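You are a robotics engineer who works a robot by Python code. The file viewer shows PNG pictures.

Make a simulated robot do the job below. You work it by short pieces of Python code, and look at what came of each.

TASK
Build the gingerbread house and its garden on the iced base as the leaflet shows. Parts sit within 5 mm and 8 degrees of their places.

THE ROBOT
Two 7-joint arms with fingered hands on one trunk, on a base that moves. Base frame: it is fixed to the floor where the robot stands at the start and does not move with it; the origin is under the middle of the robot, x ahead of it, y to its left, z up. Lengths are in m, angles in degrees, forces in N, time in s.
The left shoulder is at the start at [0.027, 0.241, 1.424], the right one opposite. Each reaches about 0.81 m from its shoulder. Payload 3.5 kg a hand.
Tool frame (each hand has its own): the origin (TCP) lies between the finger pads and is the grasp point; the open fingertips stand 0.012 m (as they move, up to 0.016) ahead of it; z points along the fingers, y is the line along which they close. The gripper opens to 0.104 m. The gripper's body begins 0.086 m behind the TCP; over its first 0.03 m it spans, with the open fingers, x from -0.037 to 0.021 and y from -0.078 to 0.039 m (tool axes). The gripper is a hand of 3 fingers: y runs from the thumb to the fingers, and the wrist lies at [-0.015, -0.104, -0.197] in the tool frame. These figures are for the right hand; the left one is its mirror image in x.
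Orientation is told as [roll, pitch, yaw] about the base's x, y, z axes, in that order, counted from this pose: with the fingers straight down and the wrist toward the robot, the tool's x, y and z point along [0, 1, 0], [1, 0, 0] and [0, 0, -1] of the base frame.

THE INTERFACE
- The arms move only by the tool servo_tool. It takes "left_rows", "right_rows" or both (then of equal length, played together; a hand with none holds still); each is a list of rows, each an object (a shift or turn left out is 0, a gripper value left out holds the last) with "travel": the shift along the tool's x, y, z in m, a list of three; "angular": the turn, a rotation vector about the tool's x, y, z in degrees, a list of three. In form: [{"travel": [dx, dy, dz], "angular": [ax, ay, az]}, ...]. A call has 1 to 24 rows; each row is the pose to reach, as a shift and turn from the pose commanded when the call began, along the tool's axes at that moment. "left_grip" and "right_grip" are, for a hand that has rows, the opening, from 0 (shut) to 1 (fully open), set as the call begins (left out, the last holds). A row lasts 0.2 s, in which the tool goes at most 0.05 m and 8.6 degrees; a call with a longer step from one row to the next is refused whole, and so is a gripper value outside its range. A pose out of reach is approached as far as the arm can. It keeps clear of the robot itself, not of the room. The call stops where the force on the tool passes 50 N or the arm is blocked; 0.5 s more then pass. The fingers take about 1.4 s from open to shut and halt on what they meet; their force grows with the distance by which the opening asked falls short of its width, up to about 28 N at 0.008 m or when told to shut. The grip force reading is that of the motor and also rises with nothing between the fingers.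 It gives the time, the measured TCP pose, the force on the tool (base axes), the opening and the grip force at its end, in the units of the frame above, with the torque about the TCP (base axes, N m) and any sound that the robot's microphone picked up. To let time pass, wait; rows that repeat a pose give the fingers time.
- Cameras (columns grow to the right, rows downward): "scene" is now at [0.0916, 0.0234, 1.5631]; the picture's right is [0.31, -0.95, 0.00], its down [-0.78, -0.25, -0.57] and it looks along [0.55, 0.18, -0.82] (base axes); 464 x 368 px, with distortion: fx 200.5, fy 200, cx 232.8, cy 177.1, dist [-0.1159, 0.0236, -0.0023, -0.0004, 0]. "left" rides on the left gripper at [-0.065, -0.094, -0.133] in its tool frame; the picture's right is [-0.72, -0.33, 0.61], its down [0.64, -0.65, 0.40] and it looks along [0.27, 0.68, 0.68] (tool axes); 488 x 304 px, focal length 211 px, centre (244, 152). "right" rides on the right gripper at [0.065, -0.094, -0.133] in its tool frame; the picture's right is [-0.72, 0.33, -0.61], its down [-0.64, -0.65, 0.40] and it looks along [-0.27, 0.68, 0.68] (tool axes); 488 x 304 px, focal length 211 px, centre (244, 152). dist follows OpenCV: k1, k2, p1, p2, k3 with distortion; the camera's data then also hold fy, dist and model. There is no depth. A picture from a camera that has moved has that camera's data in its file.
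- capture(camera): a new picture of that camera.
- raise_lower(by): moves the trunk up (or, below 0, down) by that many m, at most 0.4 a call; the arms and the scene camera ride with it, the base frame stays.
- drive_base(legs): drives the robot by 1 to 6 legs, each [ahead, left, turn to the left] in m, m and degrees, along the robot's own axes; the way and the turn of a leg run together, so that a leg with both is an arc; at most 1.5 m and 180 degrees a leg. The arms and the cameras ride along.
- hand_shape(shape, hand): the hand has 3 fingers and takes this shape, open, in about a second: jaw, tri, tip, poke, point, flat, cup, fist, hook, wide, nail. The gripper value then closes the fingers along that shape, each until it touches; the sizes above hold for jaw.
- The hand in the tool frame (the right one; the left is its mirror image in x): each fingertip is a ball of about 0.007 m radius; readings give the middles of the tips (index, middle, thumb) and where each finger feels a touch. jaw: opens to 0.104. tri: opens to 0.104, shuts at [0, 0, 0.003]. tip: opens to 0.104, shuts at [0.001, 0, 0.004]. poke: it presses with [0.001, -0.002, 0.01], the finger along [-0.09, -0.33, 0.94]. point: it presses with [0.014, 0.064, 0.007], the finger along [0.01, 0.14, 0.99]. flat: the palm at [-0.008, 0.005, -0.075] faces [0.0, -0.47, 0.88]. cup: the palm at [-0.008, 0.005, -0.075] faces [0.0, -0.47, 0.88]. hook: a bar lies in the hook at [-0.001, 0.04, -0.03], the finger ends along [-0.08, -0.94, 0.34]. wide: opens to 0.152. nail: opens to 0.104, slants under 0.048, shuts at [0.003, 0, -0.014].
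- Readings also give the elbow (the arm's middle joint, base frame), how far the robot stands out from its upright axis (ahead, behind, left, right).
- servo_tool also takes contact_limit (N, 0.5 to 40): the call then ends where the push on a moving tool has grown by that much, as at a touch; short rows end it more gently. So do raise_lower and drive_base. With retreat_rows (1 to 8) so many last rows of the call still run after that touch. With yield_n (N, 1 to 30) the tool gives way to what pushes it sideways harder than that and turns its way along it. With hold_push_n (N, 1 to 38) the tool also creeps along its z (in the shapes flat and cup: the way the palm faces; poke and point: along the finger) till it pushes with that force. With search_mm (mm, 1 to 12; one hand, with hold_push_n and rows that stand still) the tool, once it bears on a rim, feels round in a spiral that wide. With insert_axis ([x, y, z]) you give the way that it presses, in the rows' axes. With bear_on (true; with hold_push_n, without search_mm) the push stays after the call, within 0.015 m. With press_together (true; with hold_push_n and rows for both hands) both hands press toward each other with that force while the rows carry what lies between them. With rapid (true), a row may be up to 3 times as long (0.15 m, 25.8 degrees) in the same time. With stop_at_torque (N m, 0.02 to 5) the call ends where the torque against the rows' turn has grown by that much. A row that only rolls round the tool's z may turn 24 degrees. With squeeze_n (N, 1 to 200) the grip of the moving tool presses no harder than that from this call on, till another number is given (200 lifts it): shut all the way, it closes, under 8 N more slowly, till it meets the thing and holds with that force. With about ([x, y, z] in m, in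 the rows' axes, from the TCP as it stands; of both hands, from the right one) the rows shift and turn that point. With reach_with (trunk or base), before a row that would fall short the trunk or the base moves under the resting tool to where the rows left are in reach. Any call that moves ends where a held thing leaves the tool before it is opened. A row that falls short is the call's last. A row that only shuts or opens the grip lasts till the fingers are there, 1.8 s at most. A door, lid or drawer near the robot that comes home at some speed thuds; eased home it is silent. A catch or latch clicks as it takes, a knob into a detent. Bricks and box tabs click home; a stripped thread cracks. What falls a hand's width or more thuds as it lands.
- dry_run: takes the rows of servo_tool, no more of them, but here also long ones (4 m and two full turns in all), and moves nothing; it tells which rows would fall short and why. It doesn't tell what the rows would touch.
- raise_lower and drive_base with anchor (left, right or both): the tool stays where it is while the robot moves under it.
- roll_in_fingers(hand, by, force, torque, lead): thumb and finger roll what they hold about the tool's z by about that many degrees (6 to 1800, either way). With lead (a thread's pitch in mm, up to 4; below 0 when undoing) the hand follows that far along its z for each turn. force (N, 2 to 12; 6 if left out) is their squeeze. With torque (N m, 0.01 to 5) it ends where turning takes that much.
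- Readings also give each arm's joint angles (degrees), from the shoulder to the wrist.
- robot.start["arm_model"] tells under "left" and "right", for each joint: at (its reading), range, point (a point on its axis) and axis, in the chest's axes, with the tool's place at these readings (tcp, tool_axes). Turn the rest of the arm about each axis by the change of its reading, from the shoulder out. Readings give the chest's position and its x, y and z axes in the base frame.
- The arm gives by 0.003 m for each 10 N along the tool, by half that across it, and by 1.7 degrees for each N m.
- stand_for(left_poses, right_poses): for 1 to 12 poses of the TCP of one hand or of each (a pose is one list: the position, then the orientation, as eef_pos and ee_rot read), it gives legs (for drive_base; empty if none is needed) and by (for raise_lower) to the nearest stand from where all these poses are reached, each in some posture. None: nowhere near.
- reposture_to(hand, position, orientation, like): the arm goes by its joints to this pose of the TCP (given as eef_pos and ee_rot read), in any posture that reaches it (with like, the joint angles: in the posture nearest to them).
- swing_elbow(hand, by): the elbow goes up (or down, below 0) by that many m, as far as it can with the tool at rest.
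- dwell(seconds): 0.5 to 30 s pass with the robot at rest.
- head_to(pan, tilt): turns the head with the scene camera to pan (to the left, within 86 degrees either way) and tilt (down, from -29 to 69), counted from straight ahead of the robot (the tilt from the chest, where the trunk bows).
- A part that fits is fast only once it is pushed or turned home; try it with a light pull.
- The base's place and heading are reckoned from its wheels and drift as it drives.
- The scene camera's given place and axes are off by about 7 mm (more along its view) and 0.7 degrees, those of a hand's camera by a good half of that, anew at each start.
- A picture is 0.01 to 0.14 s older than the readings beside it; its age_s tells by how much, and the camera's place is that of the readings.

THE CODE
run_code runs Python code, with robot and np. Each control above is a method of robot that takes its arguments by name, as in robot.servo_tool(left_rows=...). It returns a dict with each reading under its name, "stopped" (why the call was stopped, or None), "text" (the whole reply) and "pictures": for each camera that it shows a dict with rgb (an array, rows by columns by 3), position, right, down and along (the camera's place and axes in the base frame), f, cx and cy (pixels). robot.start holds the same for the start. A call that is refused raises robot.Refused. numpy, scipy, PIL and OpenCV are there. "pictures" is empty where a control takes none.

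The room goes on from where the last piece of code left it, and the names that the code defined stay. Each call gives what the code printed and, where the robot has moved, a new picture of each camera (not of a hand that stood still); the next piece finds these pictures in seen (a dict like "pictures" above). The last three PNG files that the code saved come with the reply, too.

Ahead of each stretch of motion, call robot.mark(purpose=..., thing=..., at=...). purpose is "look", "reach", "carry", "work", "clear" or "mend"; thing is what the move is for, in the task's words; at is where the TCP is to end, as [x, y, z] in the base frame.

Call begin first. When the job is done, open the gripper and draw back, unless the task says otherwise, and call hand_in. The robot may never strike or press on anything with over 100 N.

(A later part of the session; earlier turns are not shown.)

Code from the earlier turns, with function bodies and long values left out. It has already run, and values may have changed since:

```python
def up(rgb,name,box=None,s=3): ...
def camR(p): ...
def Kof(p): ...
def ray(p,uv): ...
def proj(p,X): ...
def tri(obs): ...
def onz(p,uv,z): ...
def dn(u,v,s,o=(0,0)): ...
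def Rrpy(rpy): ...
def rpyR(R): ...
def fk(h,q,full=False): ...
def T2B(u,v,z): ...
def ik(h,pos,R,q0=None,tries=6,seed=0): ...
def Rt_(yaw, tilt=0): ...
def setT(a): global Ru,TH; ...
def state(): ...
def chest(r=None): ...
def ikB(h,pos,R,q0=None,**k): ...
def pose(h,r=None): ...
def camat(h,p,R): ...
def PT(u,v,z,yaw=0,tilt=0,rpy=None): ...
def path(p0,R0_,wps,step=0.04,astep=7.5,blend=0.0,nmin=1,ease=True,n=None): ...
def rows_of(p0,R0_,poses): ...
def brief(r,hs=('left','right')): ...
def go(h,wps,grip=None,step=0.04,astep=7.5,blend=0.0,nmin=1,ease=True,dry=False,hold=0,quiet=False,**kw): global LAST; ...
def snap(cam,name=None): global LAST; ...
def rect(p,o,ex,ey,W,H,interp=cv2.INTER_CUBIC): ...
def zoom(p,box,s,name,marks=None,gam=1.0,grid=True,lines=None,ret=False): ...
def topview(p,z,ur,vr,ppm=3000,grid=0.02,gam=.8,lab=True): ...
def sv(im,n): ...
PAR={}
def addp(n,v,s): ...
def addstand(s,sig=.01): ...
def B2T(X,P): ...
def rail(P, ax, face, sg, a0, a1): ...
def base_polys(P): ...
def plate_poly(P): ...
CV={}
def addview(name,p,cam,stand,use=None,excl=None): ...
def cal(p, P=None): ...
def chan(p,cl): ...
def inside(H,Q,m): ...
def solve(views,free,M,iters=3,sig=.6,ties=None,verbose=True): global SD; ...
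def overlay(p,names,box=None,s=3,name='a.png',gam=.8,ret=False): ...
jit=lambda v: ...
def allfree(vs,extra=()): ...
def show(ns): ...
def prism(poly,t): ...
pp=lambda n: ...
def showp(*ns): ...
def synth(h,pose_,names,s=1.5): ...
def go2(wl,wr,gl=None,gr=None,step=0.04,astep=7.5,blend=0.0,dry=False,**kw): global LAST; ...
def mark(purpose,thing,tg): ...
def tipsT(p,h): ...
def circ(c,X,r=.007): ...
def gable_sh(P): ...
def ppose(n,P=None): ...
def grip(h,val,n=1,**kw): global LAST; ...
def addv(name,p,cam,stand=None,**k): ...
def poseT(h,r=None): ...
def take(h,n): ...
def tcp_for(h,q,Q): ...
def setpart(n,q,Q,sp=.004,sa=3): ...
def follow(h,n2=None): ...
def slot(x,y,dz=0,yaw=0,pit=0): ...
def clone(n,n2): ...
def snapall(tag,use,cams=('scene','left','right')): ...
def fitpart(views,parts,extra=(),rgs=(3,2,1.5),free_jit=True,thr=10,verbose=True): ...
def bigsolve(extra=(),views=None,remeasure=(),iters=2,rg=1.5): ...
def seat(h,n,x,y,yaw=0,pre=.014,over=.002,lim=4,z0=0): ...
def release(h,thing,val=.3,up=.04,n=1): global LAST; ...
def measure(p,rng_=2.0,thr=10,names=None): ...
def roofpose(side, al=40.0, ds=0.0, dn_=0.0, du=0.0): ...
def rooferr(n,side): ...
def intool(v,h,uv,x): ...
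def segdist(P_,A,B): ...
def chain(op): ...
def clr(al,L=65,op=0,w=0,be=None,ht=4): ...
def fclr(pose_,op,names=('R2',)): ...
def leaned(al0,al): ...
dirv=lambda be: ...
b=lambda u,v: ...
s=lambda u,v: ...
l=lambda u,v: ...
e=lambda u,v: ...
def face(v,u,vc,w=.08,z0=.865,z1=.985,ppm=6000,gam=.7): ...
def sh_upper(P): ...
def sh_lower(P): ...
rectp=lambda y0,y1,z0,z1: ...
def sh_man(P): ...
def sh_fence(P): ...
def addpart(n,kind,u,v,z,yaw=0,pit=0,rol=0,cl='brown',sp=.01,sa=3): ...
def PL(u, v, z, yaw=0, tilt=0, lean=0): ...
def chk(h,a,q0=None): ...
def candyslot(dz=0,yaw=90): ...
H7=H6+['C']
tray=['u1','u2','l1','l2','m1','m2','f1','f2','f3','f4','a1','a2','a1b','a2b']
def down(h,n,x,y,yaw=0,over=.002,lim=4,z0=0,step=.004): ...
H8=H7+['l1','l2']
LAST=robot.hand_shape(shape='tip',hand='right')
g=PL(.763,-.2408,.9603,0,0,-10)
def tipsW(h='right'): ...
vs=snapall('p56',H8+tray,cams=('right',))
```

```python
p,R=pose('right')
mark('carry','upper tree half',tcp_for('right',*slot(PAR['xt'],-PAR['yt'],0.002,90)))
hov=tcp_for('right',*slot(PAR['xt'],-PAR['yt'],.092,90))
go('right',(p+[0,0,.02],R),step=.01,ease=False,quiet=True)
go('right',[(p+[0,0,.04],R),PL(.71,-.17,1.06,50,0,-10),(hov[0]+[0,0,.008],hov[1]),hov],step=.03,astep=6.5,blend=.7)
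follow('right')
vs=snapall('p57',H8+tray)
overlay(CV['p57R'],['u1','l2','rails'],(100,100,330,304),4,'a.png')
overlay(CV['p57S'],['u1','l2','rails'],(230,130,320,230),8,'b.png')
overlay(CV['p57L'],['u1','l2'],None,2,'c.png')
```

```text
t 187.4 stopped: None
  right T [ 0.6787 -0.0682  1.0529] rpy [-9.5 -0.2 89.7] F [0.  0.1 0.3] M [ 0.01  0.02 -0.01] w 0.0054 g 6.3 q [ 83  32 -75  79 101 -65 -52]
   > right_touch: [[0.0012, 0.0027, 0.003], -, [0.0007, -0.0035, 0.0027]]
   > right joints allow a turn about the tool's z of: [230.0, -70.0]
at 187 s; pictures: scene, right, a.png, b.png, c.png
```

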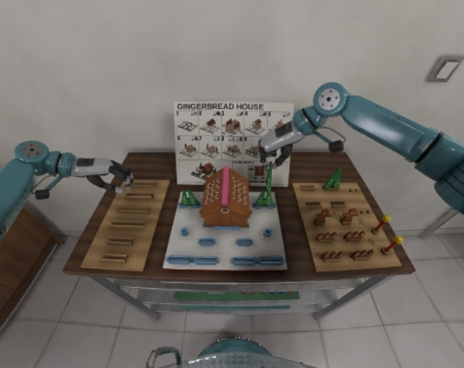

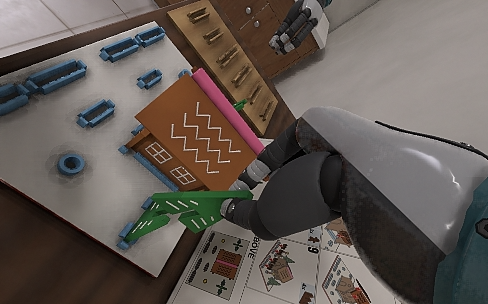

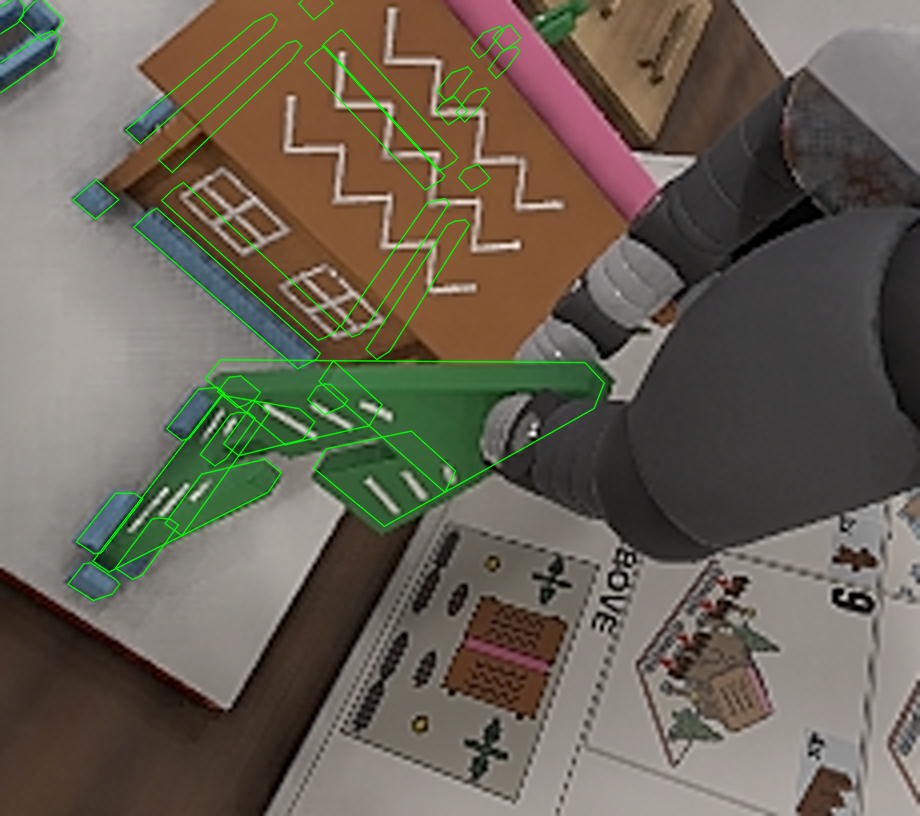

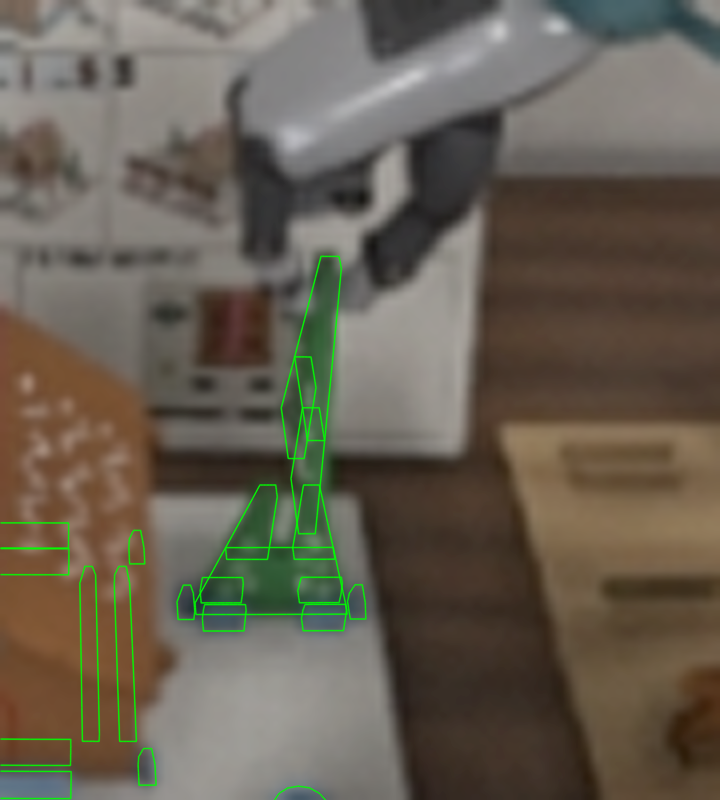

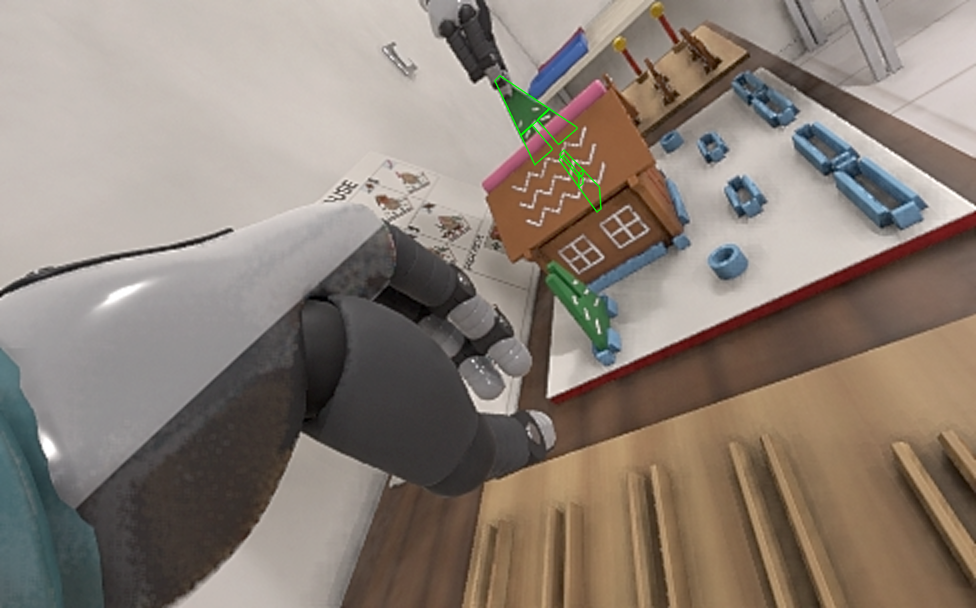

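```python
fitpart(vs,['u1','l2'],rgs=(3,2,1.5))
overlay(CV['p57R'],['u1','l2'],(110,170,270,270),6,'a.png')
overlay(CV['p57S'],['u1','l2'],(245,150,295,215),12,'b.png')
overlay(CV['p57L'],['u1'],(235,25,305,95),10,'c.png')
```

```text
{'p57S': {'rails': 155, 'plate': 112, 'G2b': 1, 'G1c': 12, 'R2': 18, 'R1': 18, 'u1': 16, 'u2': 16, 'l1': 12, 'l2': 11, 'a1': 7, 'a1b': 2, 'a2': 8, 'a2b': 4, 'C': 24}, 'p57L': {'rails': 235, 'plate': 171, 'G2b': 4, 'G1c': 3, 'R2': 2, 'R1': 21, 'u1': 18, 'l1': 25, 'm2': 1, 'f2': 2, 'f4': 5, 'a1': 12, 'a2': 12, 'C': 34}, 'p57R': {'rails': 363, 'plate': 198, 'W1': 2, 'G1c': 7, 'R2': 30, 'R1': 3, 'u1': 56, 'l1': 6, 'l2': 27, 'C': 37}}
u1 u 680.6(0.6) v -72.0(0.5) z 965.3(1.0) yaw 89.9(0.8) pit 1.9(0.6) rol -0.3(0.7)
l2 u 680.1(0.8) v -69.0(1.4) z 873.9(2.5) yaw 0.6(1.8) pit 0.6(0.6) rol -1.1(1.3)
at 187 s; pictures: a.png, b.png, c.png
```

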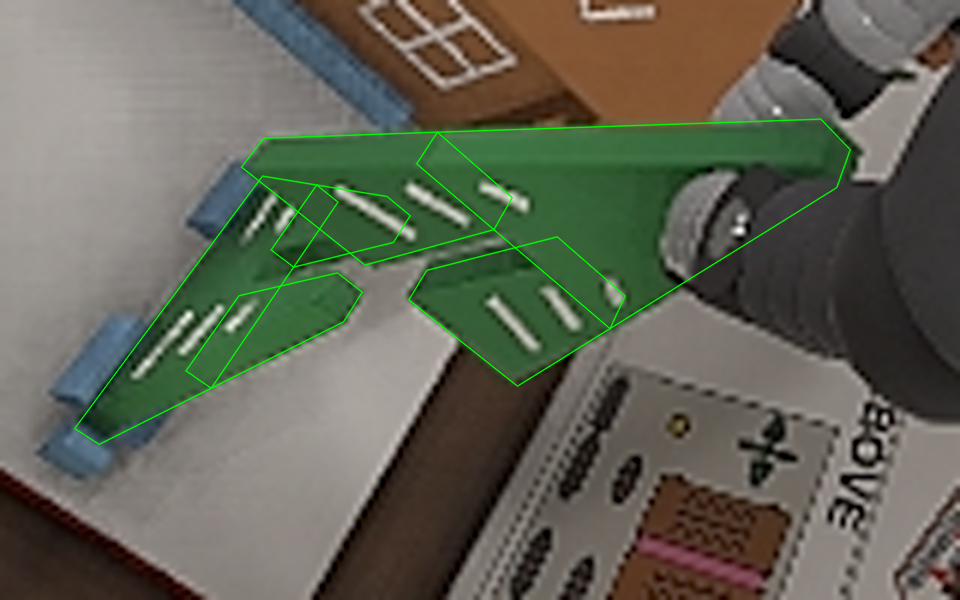

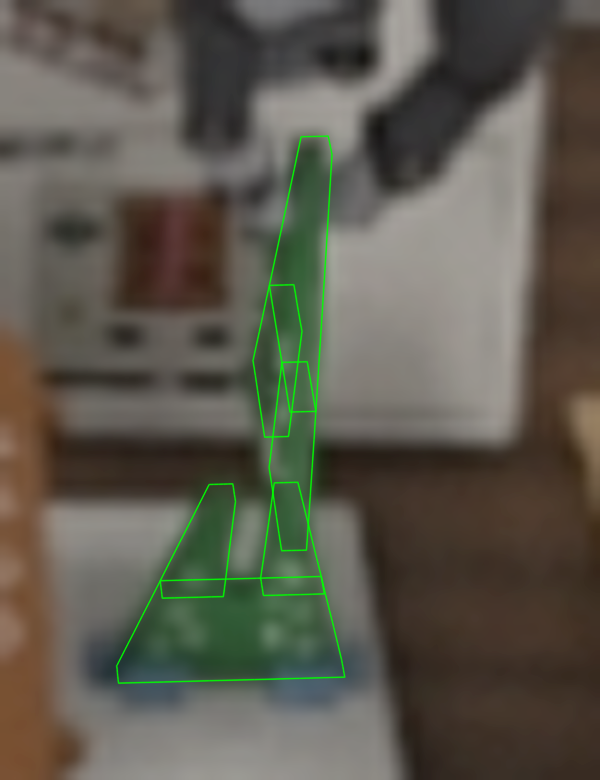

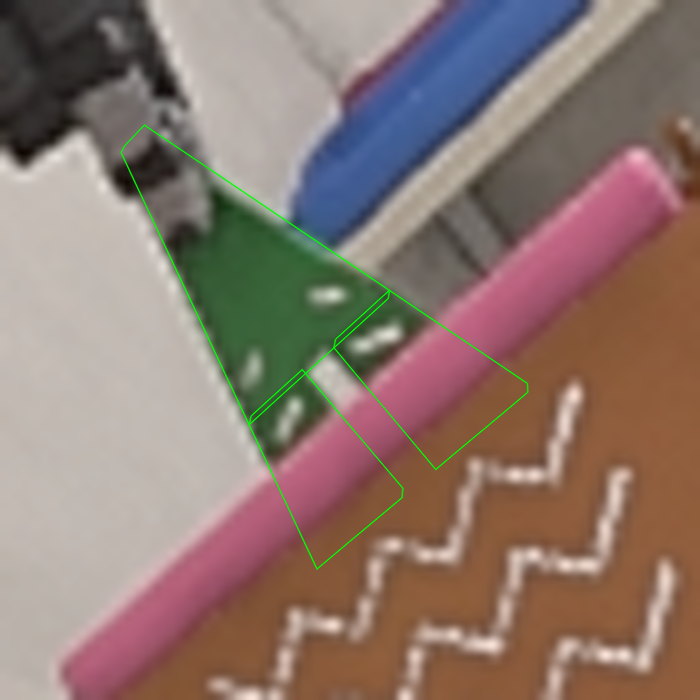

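```python
take('right','u1')
go('right',[tcp_for('right',*slot(PAR['xt']+.0004,-PAR['yt'],.084,90)),tcp_for('right',*slot(PAR['xt']+.0004,-PAR['yt'],.048,90))],step=.008,ease=False)
follow('right')
vs=snapall('p58',H8+tray)
fitpart(vs,['u1','l2'],rgs=(3,2,1.5))
overlay(CV['p58R'],['u1','l2'],(110,170,270,270),6,'a.png')
zoom(CV['p58R'],(110,170,270,270),6,'c.png')
overlay(CV['p58S'],['u1','l2'],(245,150,295,215),12,'b.png')
```

```text
in hand [ 0.0125 -0.0041  0.0868]
t 189.0 stopped: None
  right T [ 0.6796 -0.0683  1.0091] rpy [-9.6 -1.7 89.6] F [-0.8 -0.9  0.2] M [ 0.01 -0.01  0.  ] w 0.0054 g 6.7 q [ 78  32 -75  77 100 -60 -56]
   > right_touch: [[0.0012, 0.0032, 0.0024], -, [0.0, -0.0042, 0.0026]]
   > right joints allow a turn about the tool's z of: [230.0, -60.0]
{'p58S': {'rails': 156, 'plate': 111, 'G2b': 1, 'G1c': 12, 'R2': 18, 'R1': 18, 'u1': 10, 'u2': 16, 'l1': 12, 'l2': 10, 'a1': 8, 'a1b': 2, 'a2': 8, 'a2b': 4, 'C': 24}, 'p58L': {'rails': 233, 'plate': 171, 'G2b': 4, 'G1c': 3, 'R2': 2, 'R1': 20, 'u1': 3, 'u2': 1, 'l1': 24, 'm2': 1, 'f2': 2, 'f4': 5, 'a1': 12, 'a2': 12, 'C': 34}, 'p58R': {'rails': 365, 'plate': 218, 'W1': 3, 'G1c': 5, 'R2': 31, 'u1': 45, 'l1': 1, 'l2': 23, 'C': 38}}
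u1 u 680.3(0.9) v -69.6(0.8) z 922.5(1.6) yaw 90.3(0.9) pit 0.7(0.7) rol -0.2(1.0)
l2 u 679.9(0.9) v -68.5(1.4) z 874.8(2.4) yaw 0.2(2.1) pit 1.2(0.8) rol -0.8(1.4)
at 189 s; pictures: scene, right, a.png, c.png, b.png
```

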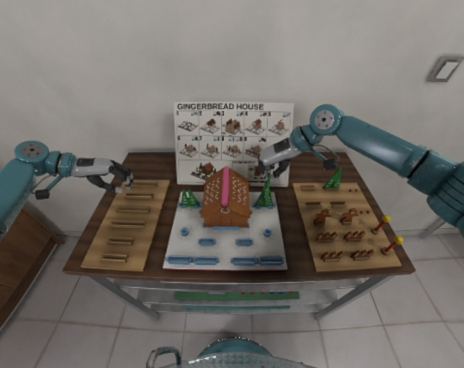

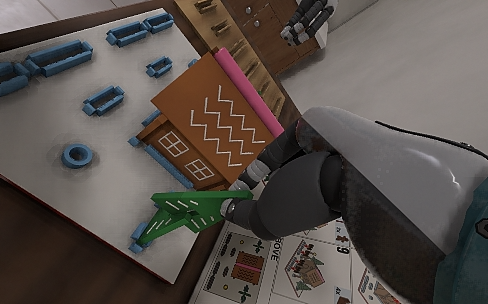

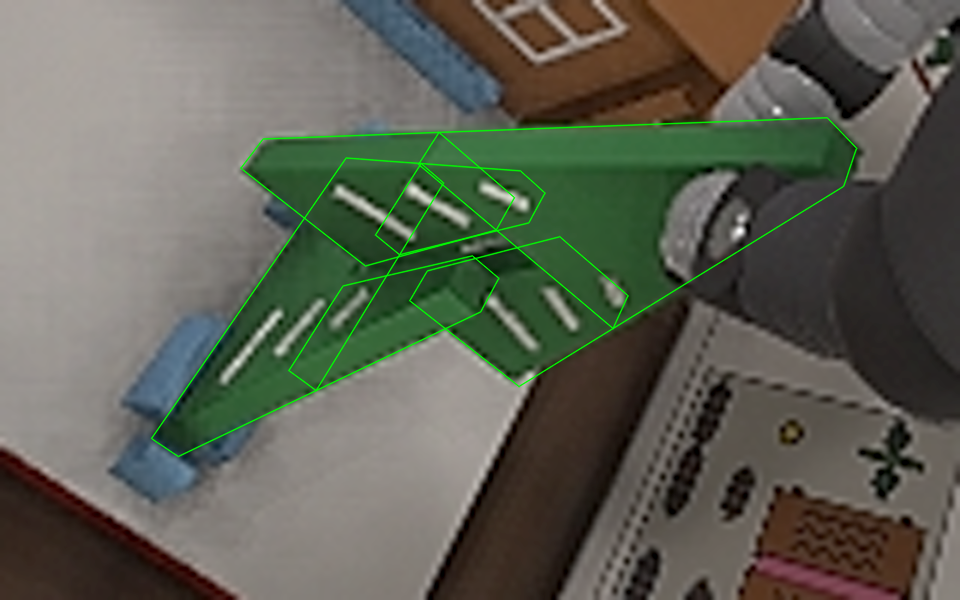

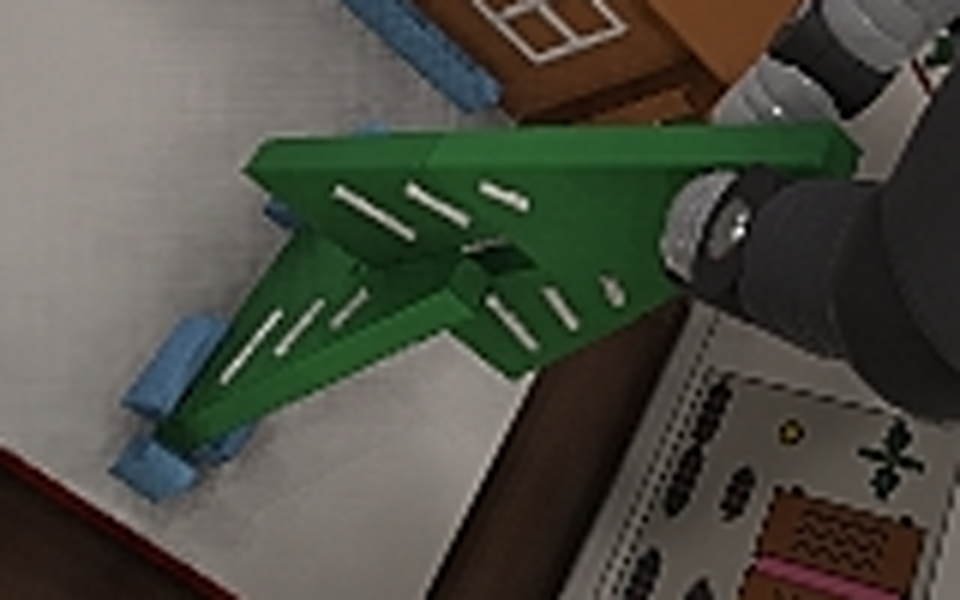

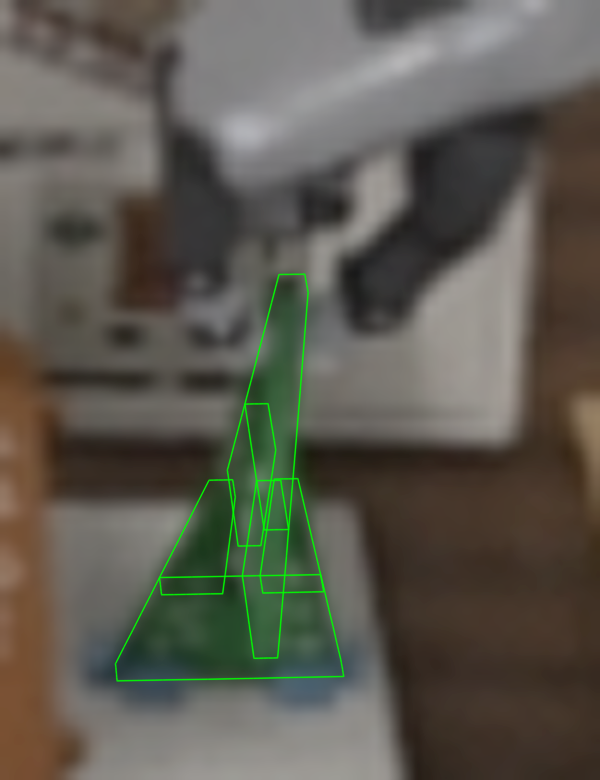

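```python
take('right','u1')
down('right','u1',PAR['xt']+.0004,-PAR['yt'],yaw=90,over=.0,lim=3,step=.005)
vs=snapall('p59',H8+tray,cams=('scene','right'))
fitpart(vs,['u1'],rgs=(3,2,1.5))
overlay(CV['p59R'],['u1','l2'],(110,170,270,270),6,'a.png')
zoom(CV['p59R'],(110,170,270,270),6,'c.png')
```

```text
in hand [ 0.0138 -0.0038  0.0854]
t 191.8 stopped: stopped in row 10 (right hand): the force on the tool changed by as much as was asked; the commanded pose now lies on the row's line, as far along as the tool got
  right T [ 0.6799 -0.066   0.9637] rpy [-9.3 -2.5 89.1] F [-0.6  0.1  0.8] M [ 0.02 -0.02 -0.01] w 0.0056 g 6.7 q [ 73  31 -75  74  98 -57 -60]
   > right_touch: [[0.0009, 0.0033, 0.0034], -, [0.0002, -0.005, 0.0026]]
   > right joints allow a turn about the tool's z of: [220.0, -60.0]
   > stopped in row 10 (right hand): the force on the tool changed by as much as was asked; the commanded pose now lies on the row's line, as far along as the tool got
part - slot (mm) [-0.0505  2.0975  4.2563]
{'p59S': {'rails': 158, 'plate': 111, 'G2b': 1, 'G1c': 12, 'R2': 18, 'R1': 18, 'u1': 7, 'u2': 15, 'l1': 12, 'l2': 8, 'a1': 9, 'a1b': 2, 'a2': 8, 'a2b': 4, 'C': 24}, 'p59R': {'rails': 373, 'plate': 187, 'W1': 1, 'G1c': 4, 'R2': 36, 'u1': 45, 'l2': 11, 'C': 45}}
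u1 u 681.1(0.8) v -67.4(0.7) z 875.8(1.7) yaw 89.8(1.1) pit 1.0(1.0) rol -1.2(1.2)
at 192 s; pictures: scene, right, a.png, c.png
```

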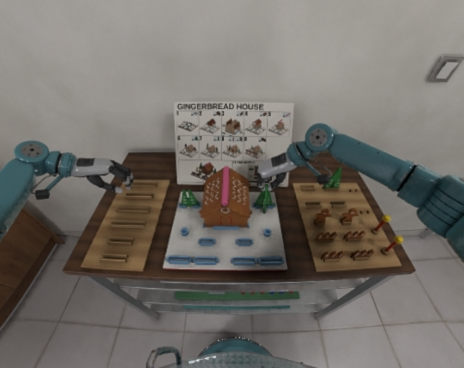

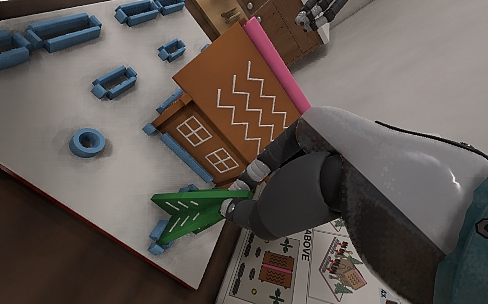

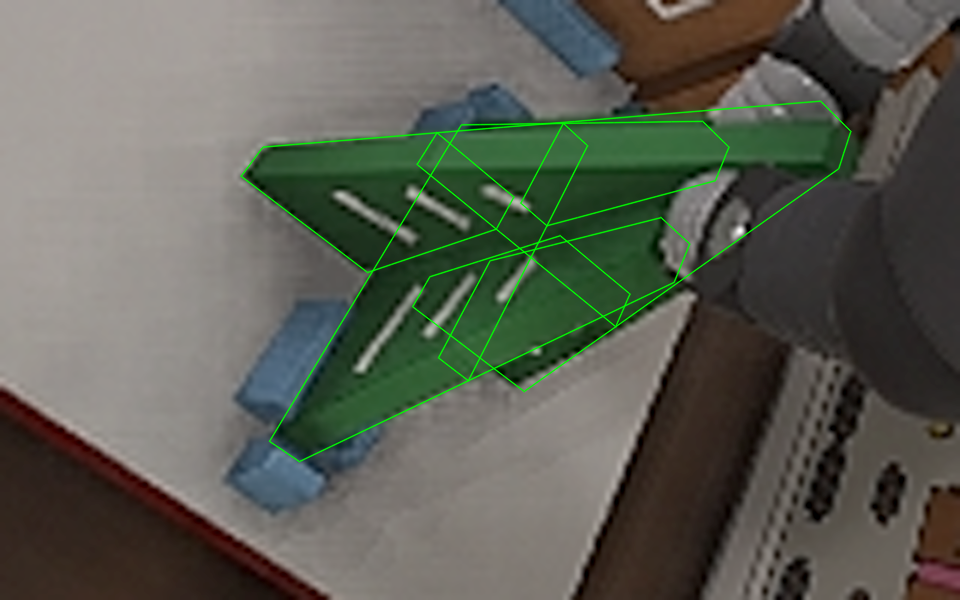

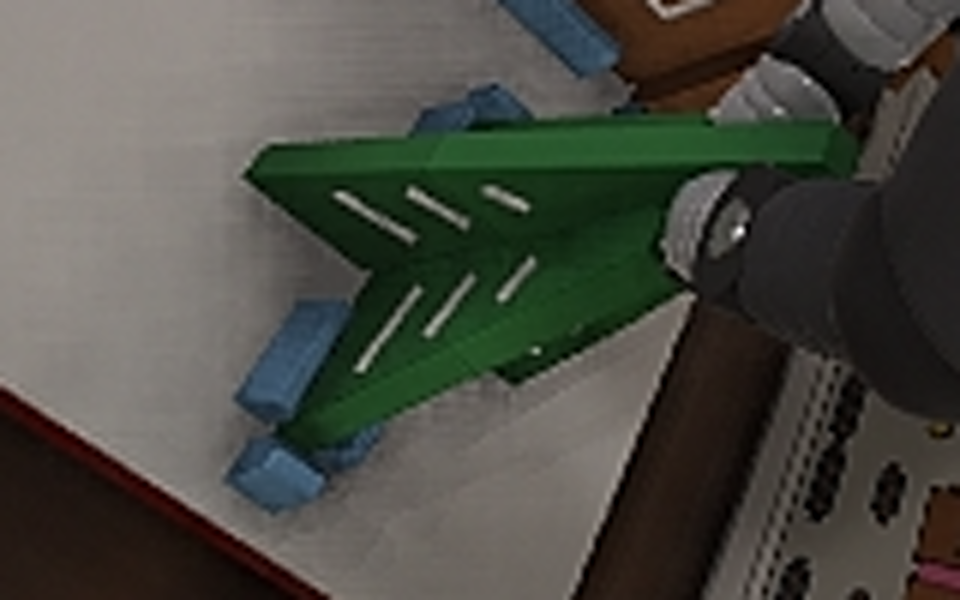

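```python
p,R=release('right','upper tree half',.24,up=.04)
go('right',(p,R),step=.015,ease=False,quiet=True)
tray.remove('u1');H8=H7+['l1','l2','u1']
setpart('u1',*slot(PAR['xt'],-PAR['yt'],.002,90))
g=PL(.7628,-.331,.9603,0,0,-15)
mark('reach','upper tree half',g)
go('right',[PL(.685,-.12,1.025,80,0,-10),PL(.755,-.32,1.025,5,0,-15),PL(.762,-.331,1.01,0,0,-15),PL(.762,-.331,.992,0,0,-15)],step=.04,blend=.8)
vs=snapall('p60',H8+tray,cams=('scene','right'))
fitpart(vs,['u2'],rgs=(3,2,1.5))
overlay(CV['p60R'],tray+['l2','u1'],None,2,'a.png')
overlay(CV['p60S'],['l2','u1'],(245,150,295,215),12,'b.png')
```

```text
t 197.4 stopped: None
  right T [ 0.7629 -0.3323  0.9894] rpy [-14.8   0.1  -0. ] F [-0.  -0.5 -0.1] M [ 0.    0.   -0.04] w 0.0266 g 0.1 q [ 78  46 -79  75  47 -62  34]
   > right joints allow a turn about the tool's z of: [80.0, -60.0]
{'p60S': {'rails': 158, 'plate': 111, 'G2b': 1, 'G1c': 12, 'R2': 18, 'R1': 18, 'u1': 7, 'u2': 16, 'l1': 12, 'l2': 8, 'a1': 9, 'a1b': 2, 'a2': 8, 'a2b': 4, 'C': 24}, 'p60R': {'u2': 71}}
u2 u 761.8(0.8) v -331.8(0.8) z 0.0(0.2) yaw -0.4(0.6) pit 0.1(0.3) rol 0.0(0.1)
at 197 s; pictures: scene, right, a.png, b.png
```

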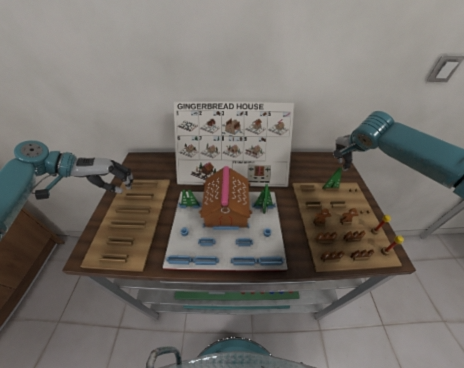

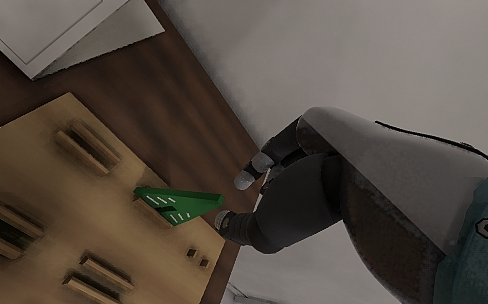

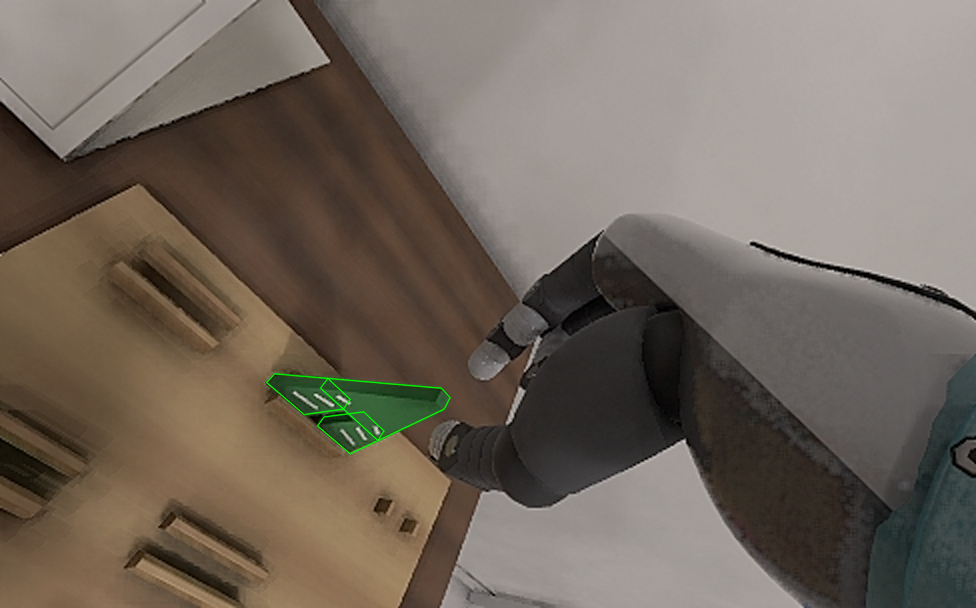

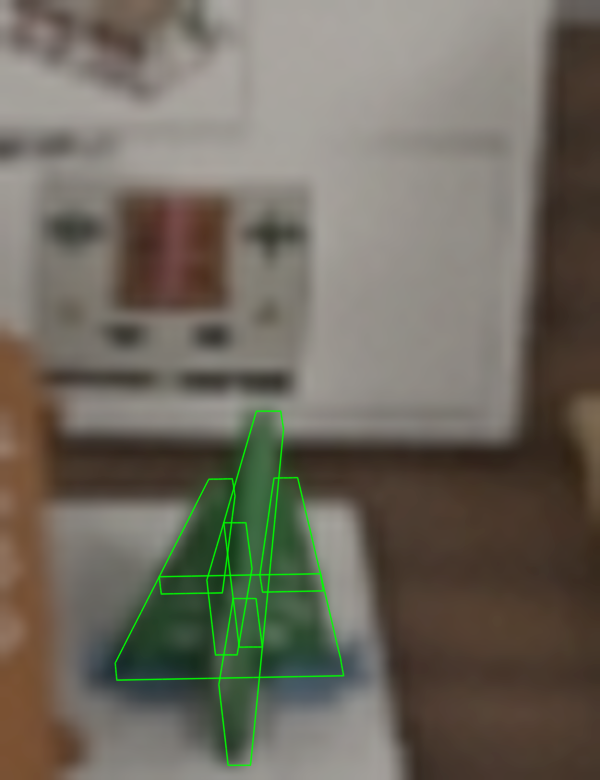

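```python
g=PL(.7626,-.3315,.9607,0,0,-15)
mark('reach','upper tree half',g)
go('right',g,step=.012)
print(tipsW().round(4))
vs=snapall('p61',H8+tray,cams=('right',))
fitpart(vs,['u2'],rgs=(3,2,1.5))
overlay(CV['p61R'],['u2'],(150,130,310,290),5,'a.png')
```

```text
t 198.7 stopped: None
  right T [ 0.7626 -0.3319  0.9602] rpy [-14.9   0.    0.1] F [-1.  -0.2 -0.1] M [ 0.01  0.01 -0.02] w 0.0266 g 0.0 q [ 75  44 -80  73  45 -58  35]
   > right joints allow a turn about the tool's z of: [80.0, -60.0]
[[ 0.7813 -0.333   0.9559]
 [ 0.759  -0.3273  1.0084]
 [ 0.7423 -0.3321  0.9571]]
{'p61R': {'u2': 65}}
u2 u 762.7(0.8) v -331.5(0.8) z 0.0(0.2) yaw 0.1(0.6) pit 0.1(0.3) rol -0.0(0.1)
at 199 s; pictures: scene, right, a.png
```

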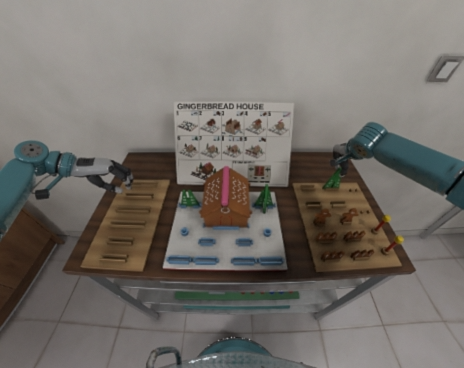

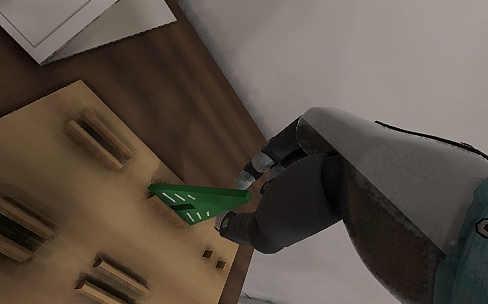

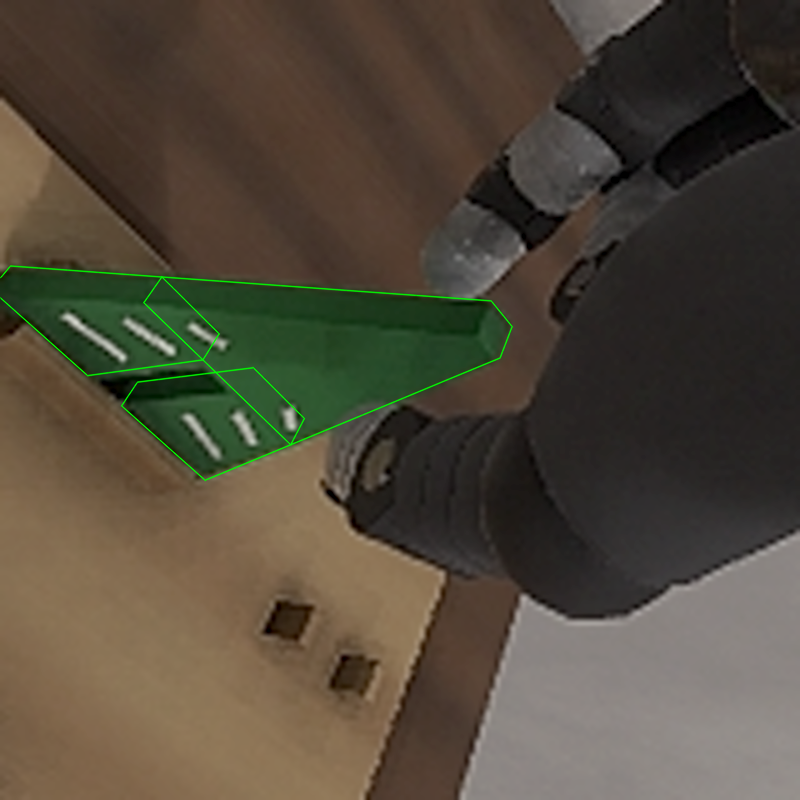

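```python
grip('right',0,squeeze_n=7)
take('right','u2')
p,R=pose('right')
hov=tcp_for('right',*slot(PAR['xt'],PAR['yt']+.001,.092,90))
wps=[(p+[0,0,.04],R),PL(.71,-.2,1.09,35,0,-15),PL(.682,-.05,1.135,70,0,-15),PL(.681,.15,1.135,90,0,-15),(hov[0]+[0,0,.05],hov[1]),hov]
go('right',wps,step=.035,astep=6.5,blend=.8,dry=True)
vs=snapall('p62',H8+tray,cams=('right',))
overlay(CV['p62R'],['u2'],(140,130,300,290),5,'a.png')
```

```text
t 200.6 stopped: None
  right T [ 0.7628 -0.3319  0.9604] rpy [-14.9   0.    0.1] F [ 0.3 -0.4 -0.2] M [-0.03 -0.02 -0.02] w 0.0047 g 6.9 q [ 75  44 -80  73  45 -58  35]
   > left_mean force: [-0.05, -0.16, 0.21]
   > right_mean force: [0.15, -0.18, 0.3]
   > right_touch: [[0.0014, 0.0021, 0.0039], -, [0.0008, -0.0047, 0.0017]]
   > right joints allow a turn about the tool's z of: [80.0, -60.0]
  tips [[0.0017, 0.0065, 0.0033], [-0.0084, -0.0029, -0.0525], [-0.0001, -0.0109, 0.0025]]
in hand [ 0.0235 -0.0002  0.0864]
22 every row is in reach
right fingertips at the last pose, as now bent (base frame): [[0.601, 0.378, 1.05], [0.598, 0.366, 1.107], [0.606, 0.36, 1.052]]
at 201 s; pictures: scene, right, a.png
```

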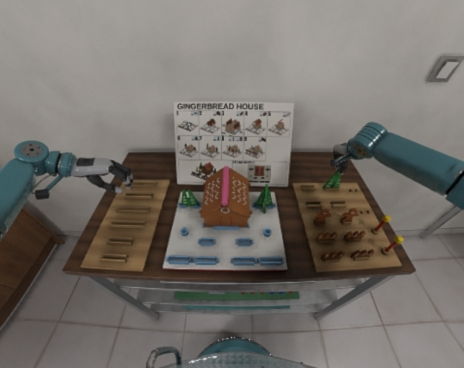

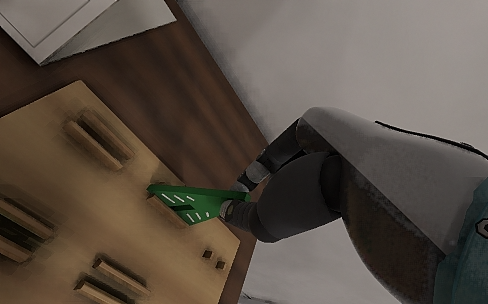

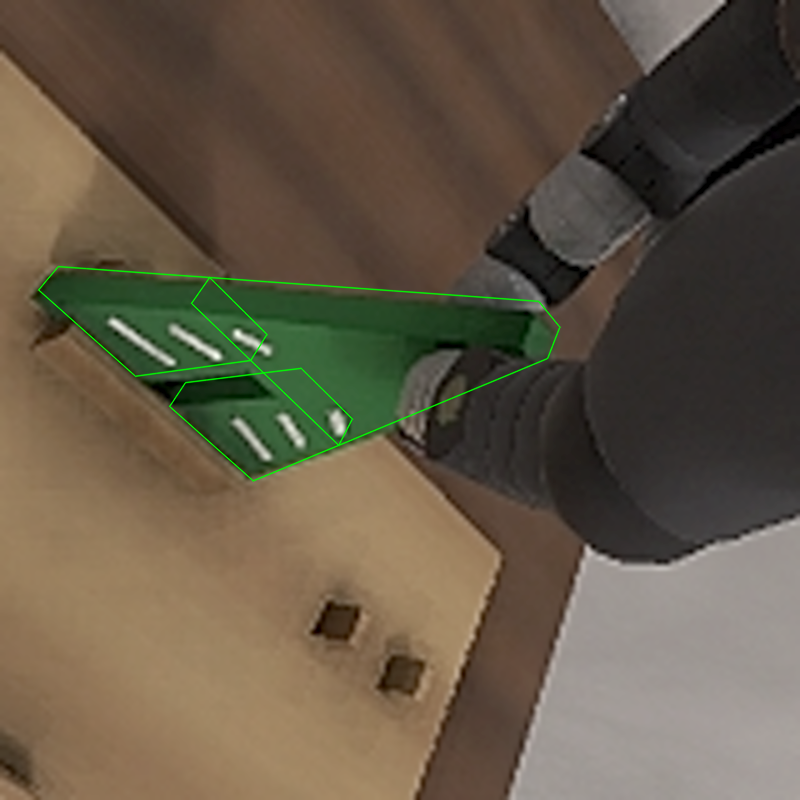

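```python
mark('carry','upper tree half',tcp_for('right',*slot(PAR['xt'],PAR['yt'],0.002,90)))
go('right',(p+[0,0,.02],R),step=.01,ease=False,quiet=True)
go('right',wps,step=.035,astep=6.5,blend=.8)
follow('right')
vs=snapall('p63',H8+tray)
fitpart(vs,['u2','l1'],rgs=(4,3,2,1.5))
overlay(CV['p63R'],['u2','l1'],(90,160,270,280),5,'a.png')
overlay(CV['p63S'],['u2','l1'],(160,150,220,215),12,'b.png')
overlay(CV['p63L'],['u2','l1'],(200,60,340,200),6,'c.png')
```

```text
t 206.2 stopped: None
  right T [0.6839 0.1852 1.0527] rpy [-14.6  -0.1  89.5] F [-0.5 -0.5 -1.2] M [0.03 0.01 0.03] w 0.0047 g 6.8 q [ 89  -9 -83  48  92 -54 -42]
   > right_touch: [[0.0006, 0.0022, 0.0045], -, [-0.0007, -0.0048, 0.0025]]
   > right joints allow a turn about the tool's z of: [100.0, -10.0]
{'p63S': {'rails': 153, 'plate': 111, 'G2b': 1, 'G1c': 12, 'R2': 18, 'R1': 18, 'u1': 7, 'u2': 18, 'l1': 9, 'l2': 8, 'm2': 1, 'a2': 1, 'C': 24}, 'p63L': {'rails': 236, 'plate': 170, 'G2b': 2, 'G1c': 4, 'R1': 8, 'u2': 65, 'l1': 24, 'm2': 1, 'f2': 2, 'f4': 5, 'a1': 12, 'a2': 12, 'C': 31}, 'p63R': {'rails': 61, 'G2b': 6, 'G1c': 6, 'R1': 74, 'u2': 52, 'l1': 29}}
u2 u 683.8(0.3) v 180.2(0.3) z 962.8(0.5) yaw 90.4(0.6) pit 1.6(0.4) rol -0.5(0.4)
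l1 u 681.4(0.5) v 180.6(1.2) z 875.0(0.8) yaw 0.1(1.1) pit 0.4(0.5) rol -0.7(1.1)
at 206 s; pictures: scene, right, a.png, b.png, c.png
```

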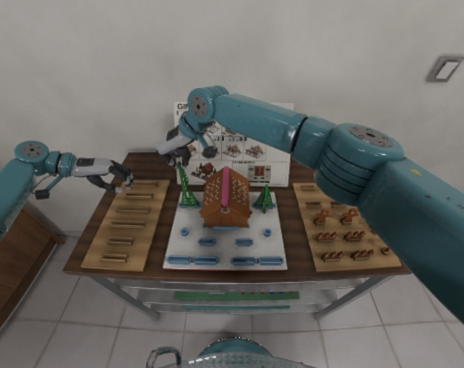

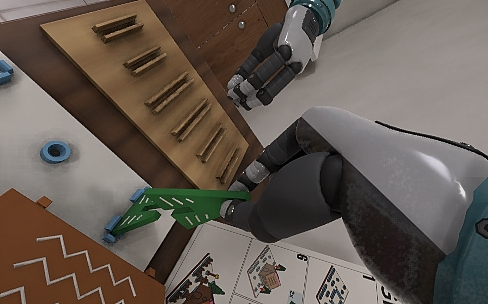

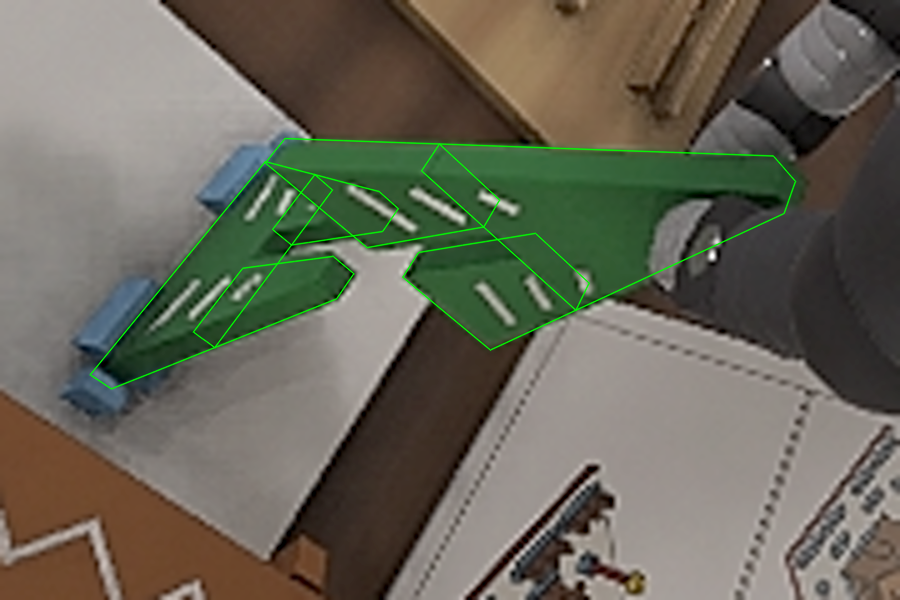

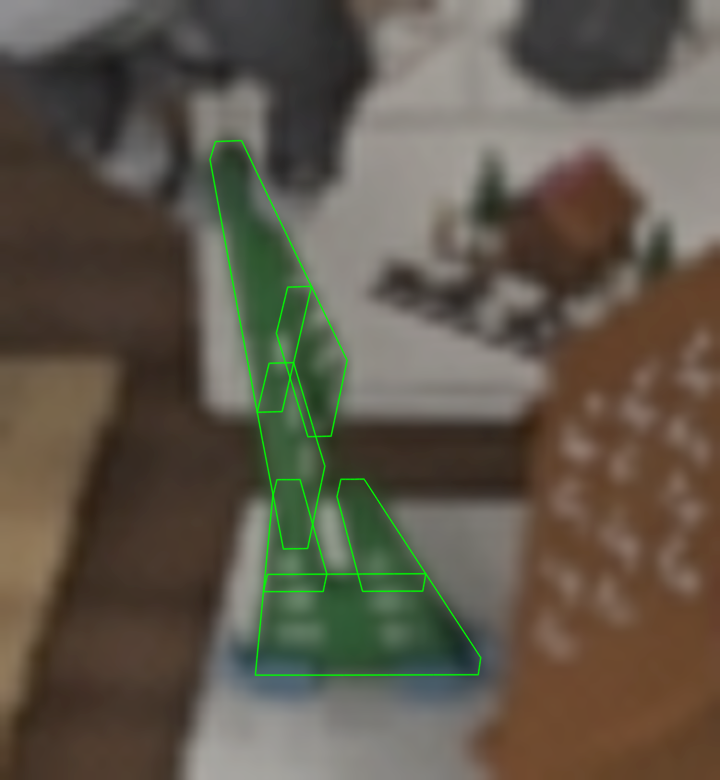

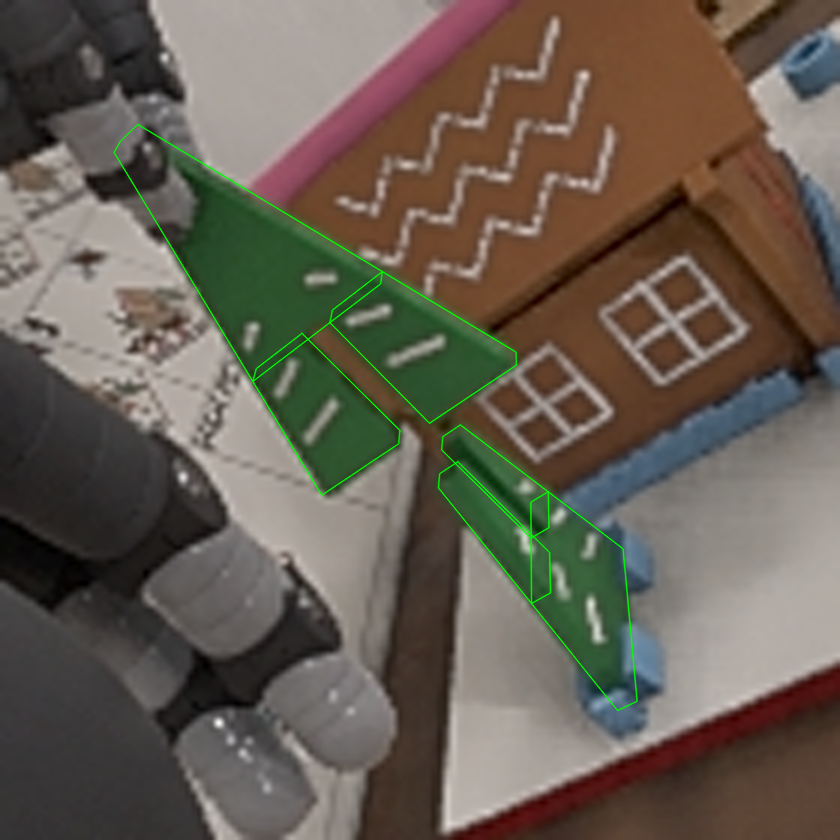

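```python
take('right','u2')
go('right',[tcp_for('right',*slot(PAR['xt']+.0002,PAR['yt']-.0007,.084,90)),tcp_for('right',*slot(PAR['xt']+.0002,PAR['yt']-.0007,.048,90))],step=.008,ease=False)
follow('right')
vs=snapall('p64',H8+tray)
fitpart(vs,['u2','l1'],rgs=(3,2,1.5))
overlay(CV['p64R'],['u2','l1'],(90,160,270,280),5,'a.png')
overlay(CV['p64L'],['u2','l1'],(220,80,340,200),7,'c.png')
```

```text
in hand [ 0.0226 -0.0051  0.087 ]
t 207.8 stopped: None
  right T [0.6823 0.1838 1.0103] rpy [-14.2  -1.5  88.7] F [ 0.7  0.6 -0.1] M [ 0.   -0.03 -0.01] w 0.0047 g 7.0 q [ 84  -8 -85  48  91 -49 -42]
   > right_touch: [[0.0008, 0.0023, 0.0047], -, [-0.0003, -0.0055, 0.003]]
   > right joints allow a turn about the tool's z of: [100.0, -10.0]
{'p64S': {'rails': 149, 'plate': 110, 'G2b': 1, 'G1c': 12, 'R2': 18, 'R1': 17, 'u1': 7, 'u2': 9, 'l1': 8, 'l2': 9, 'C': 24}, 'p64L': {'rails': 235, 'plate': 169, 'G1c': 4, 'R2': 1, 'R1': 8, 'u2': 45, 'l1': 13, 'm2': 1, 'f2': 2, 'f4': 6, 'a1': 12, 'a2': 12, 'C': 28}, 'p64R': {'rails': 66, 'G2b': 6, 'G1c': 6, 'R1': 91, 'u2': 50, 'l1': 21}}
u2 u 681.3(0.4) v 180.9(0.4) z 921.3(0.6) yaw 89.9(0.7) pit 0.7(0.4) rol -0.0(0.5)
l1 u 681.6(0.7) v 181.0(1.3) z 873.6(1.5) yaw 0.0(1.6) pit 0.1(0.8) rol 0.4(1.4)
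at 208 s; pictures: scene, right, a.png, c.png
```

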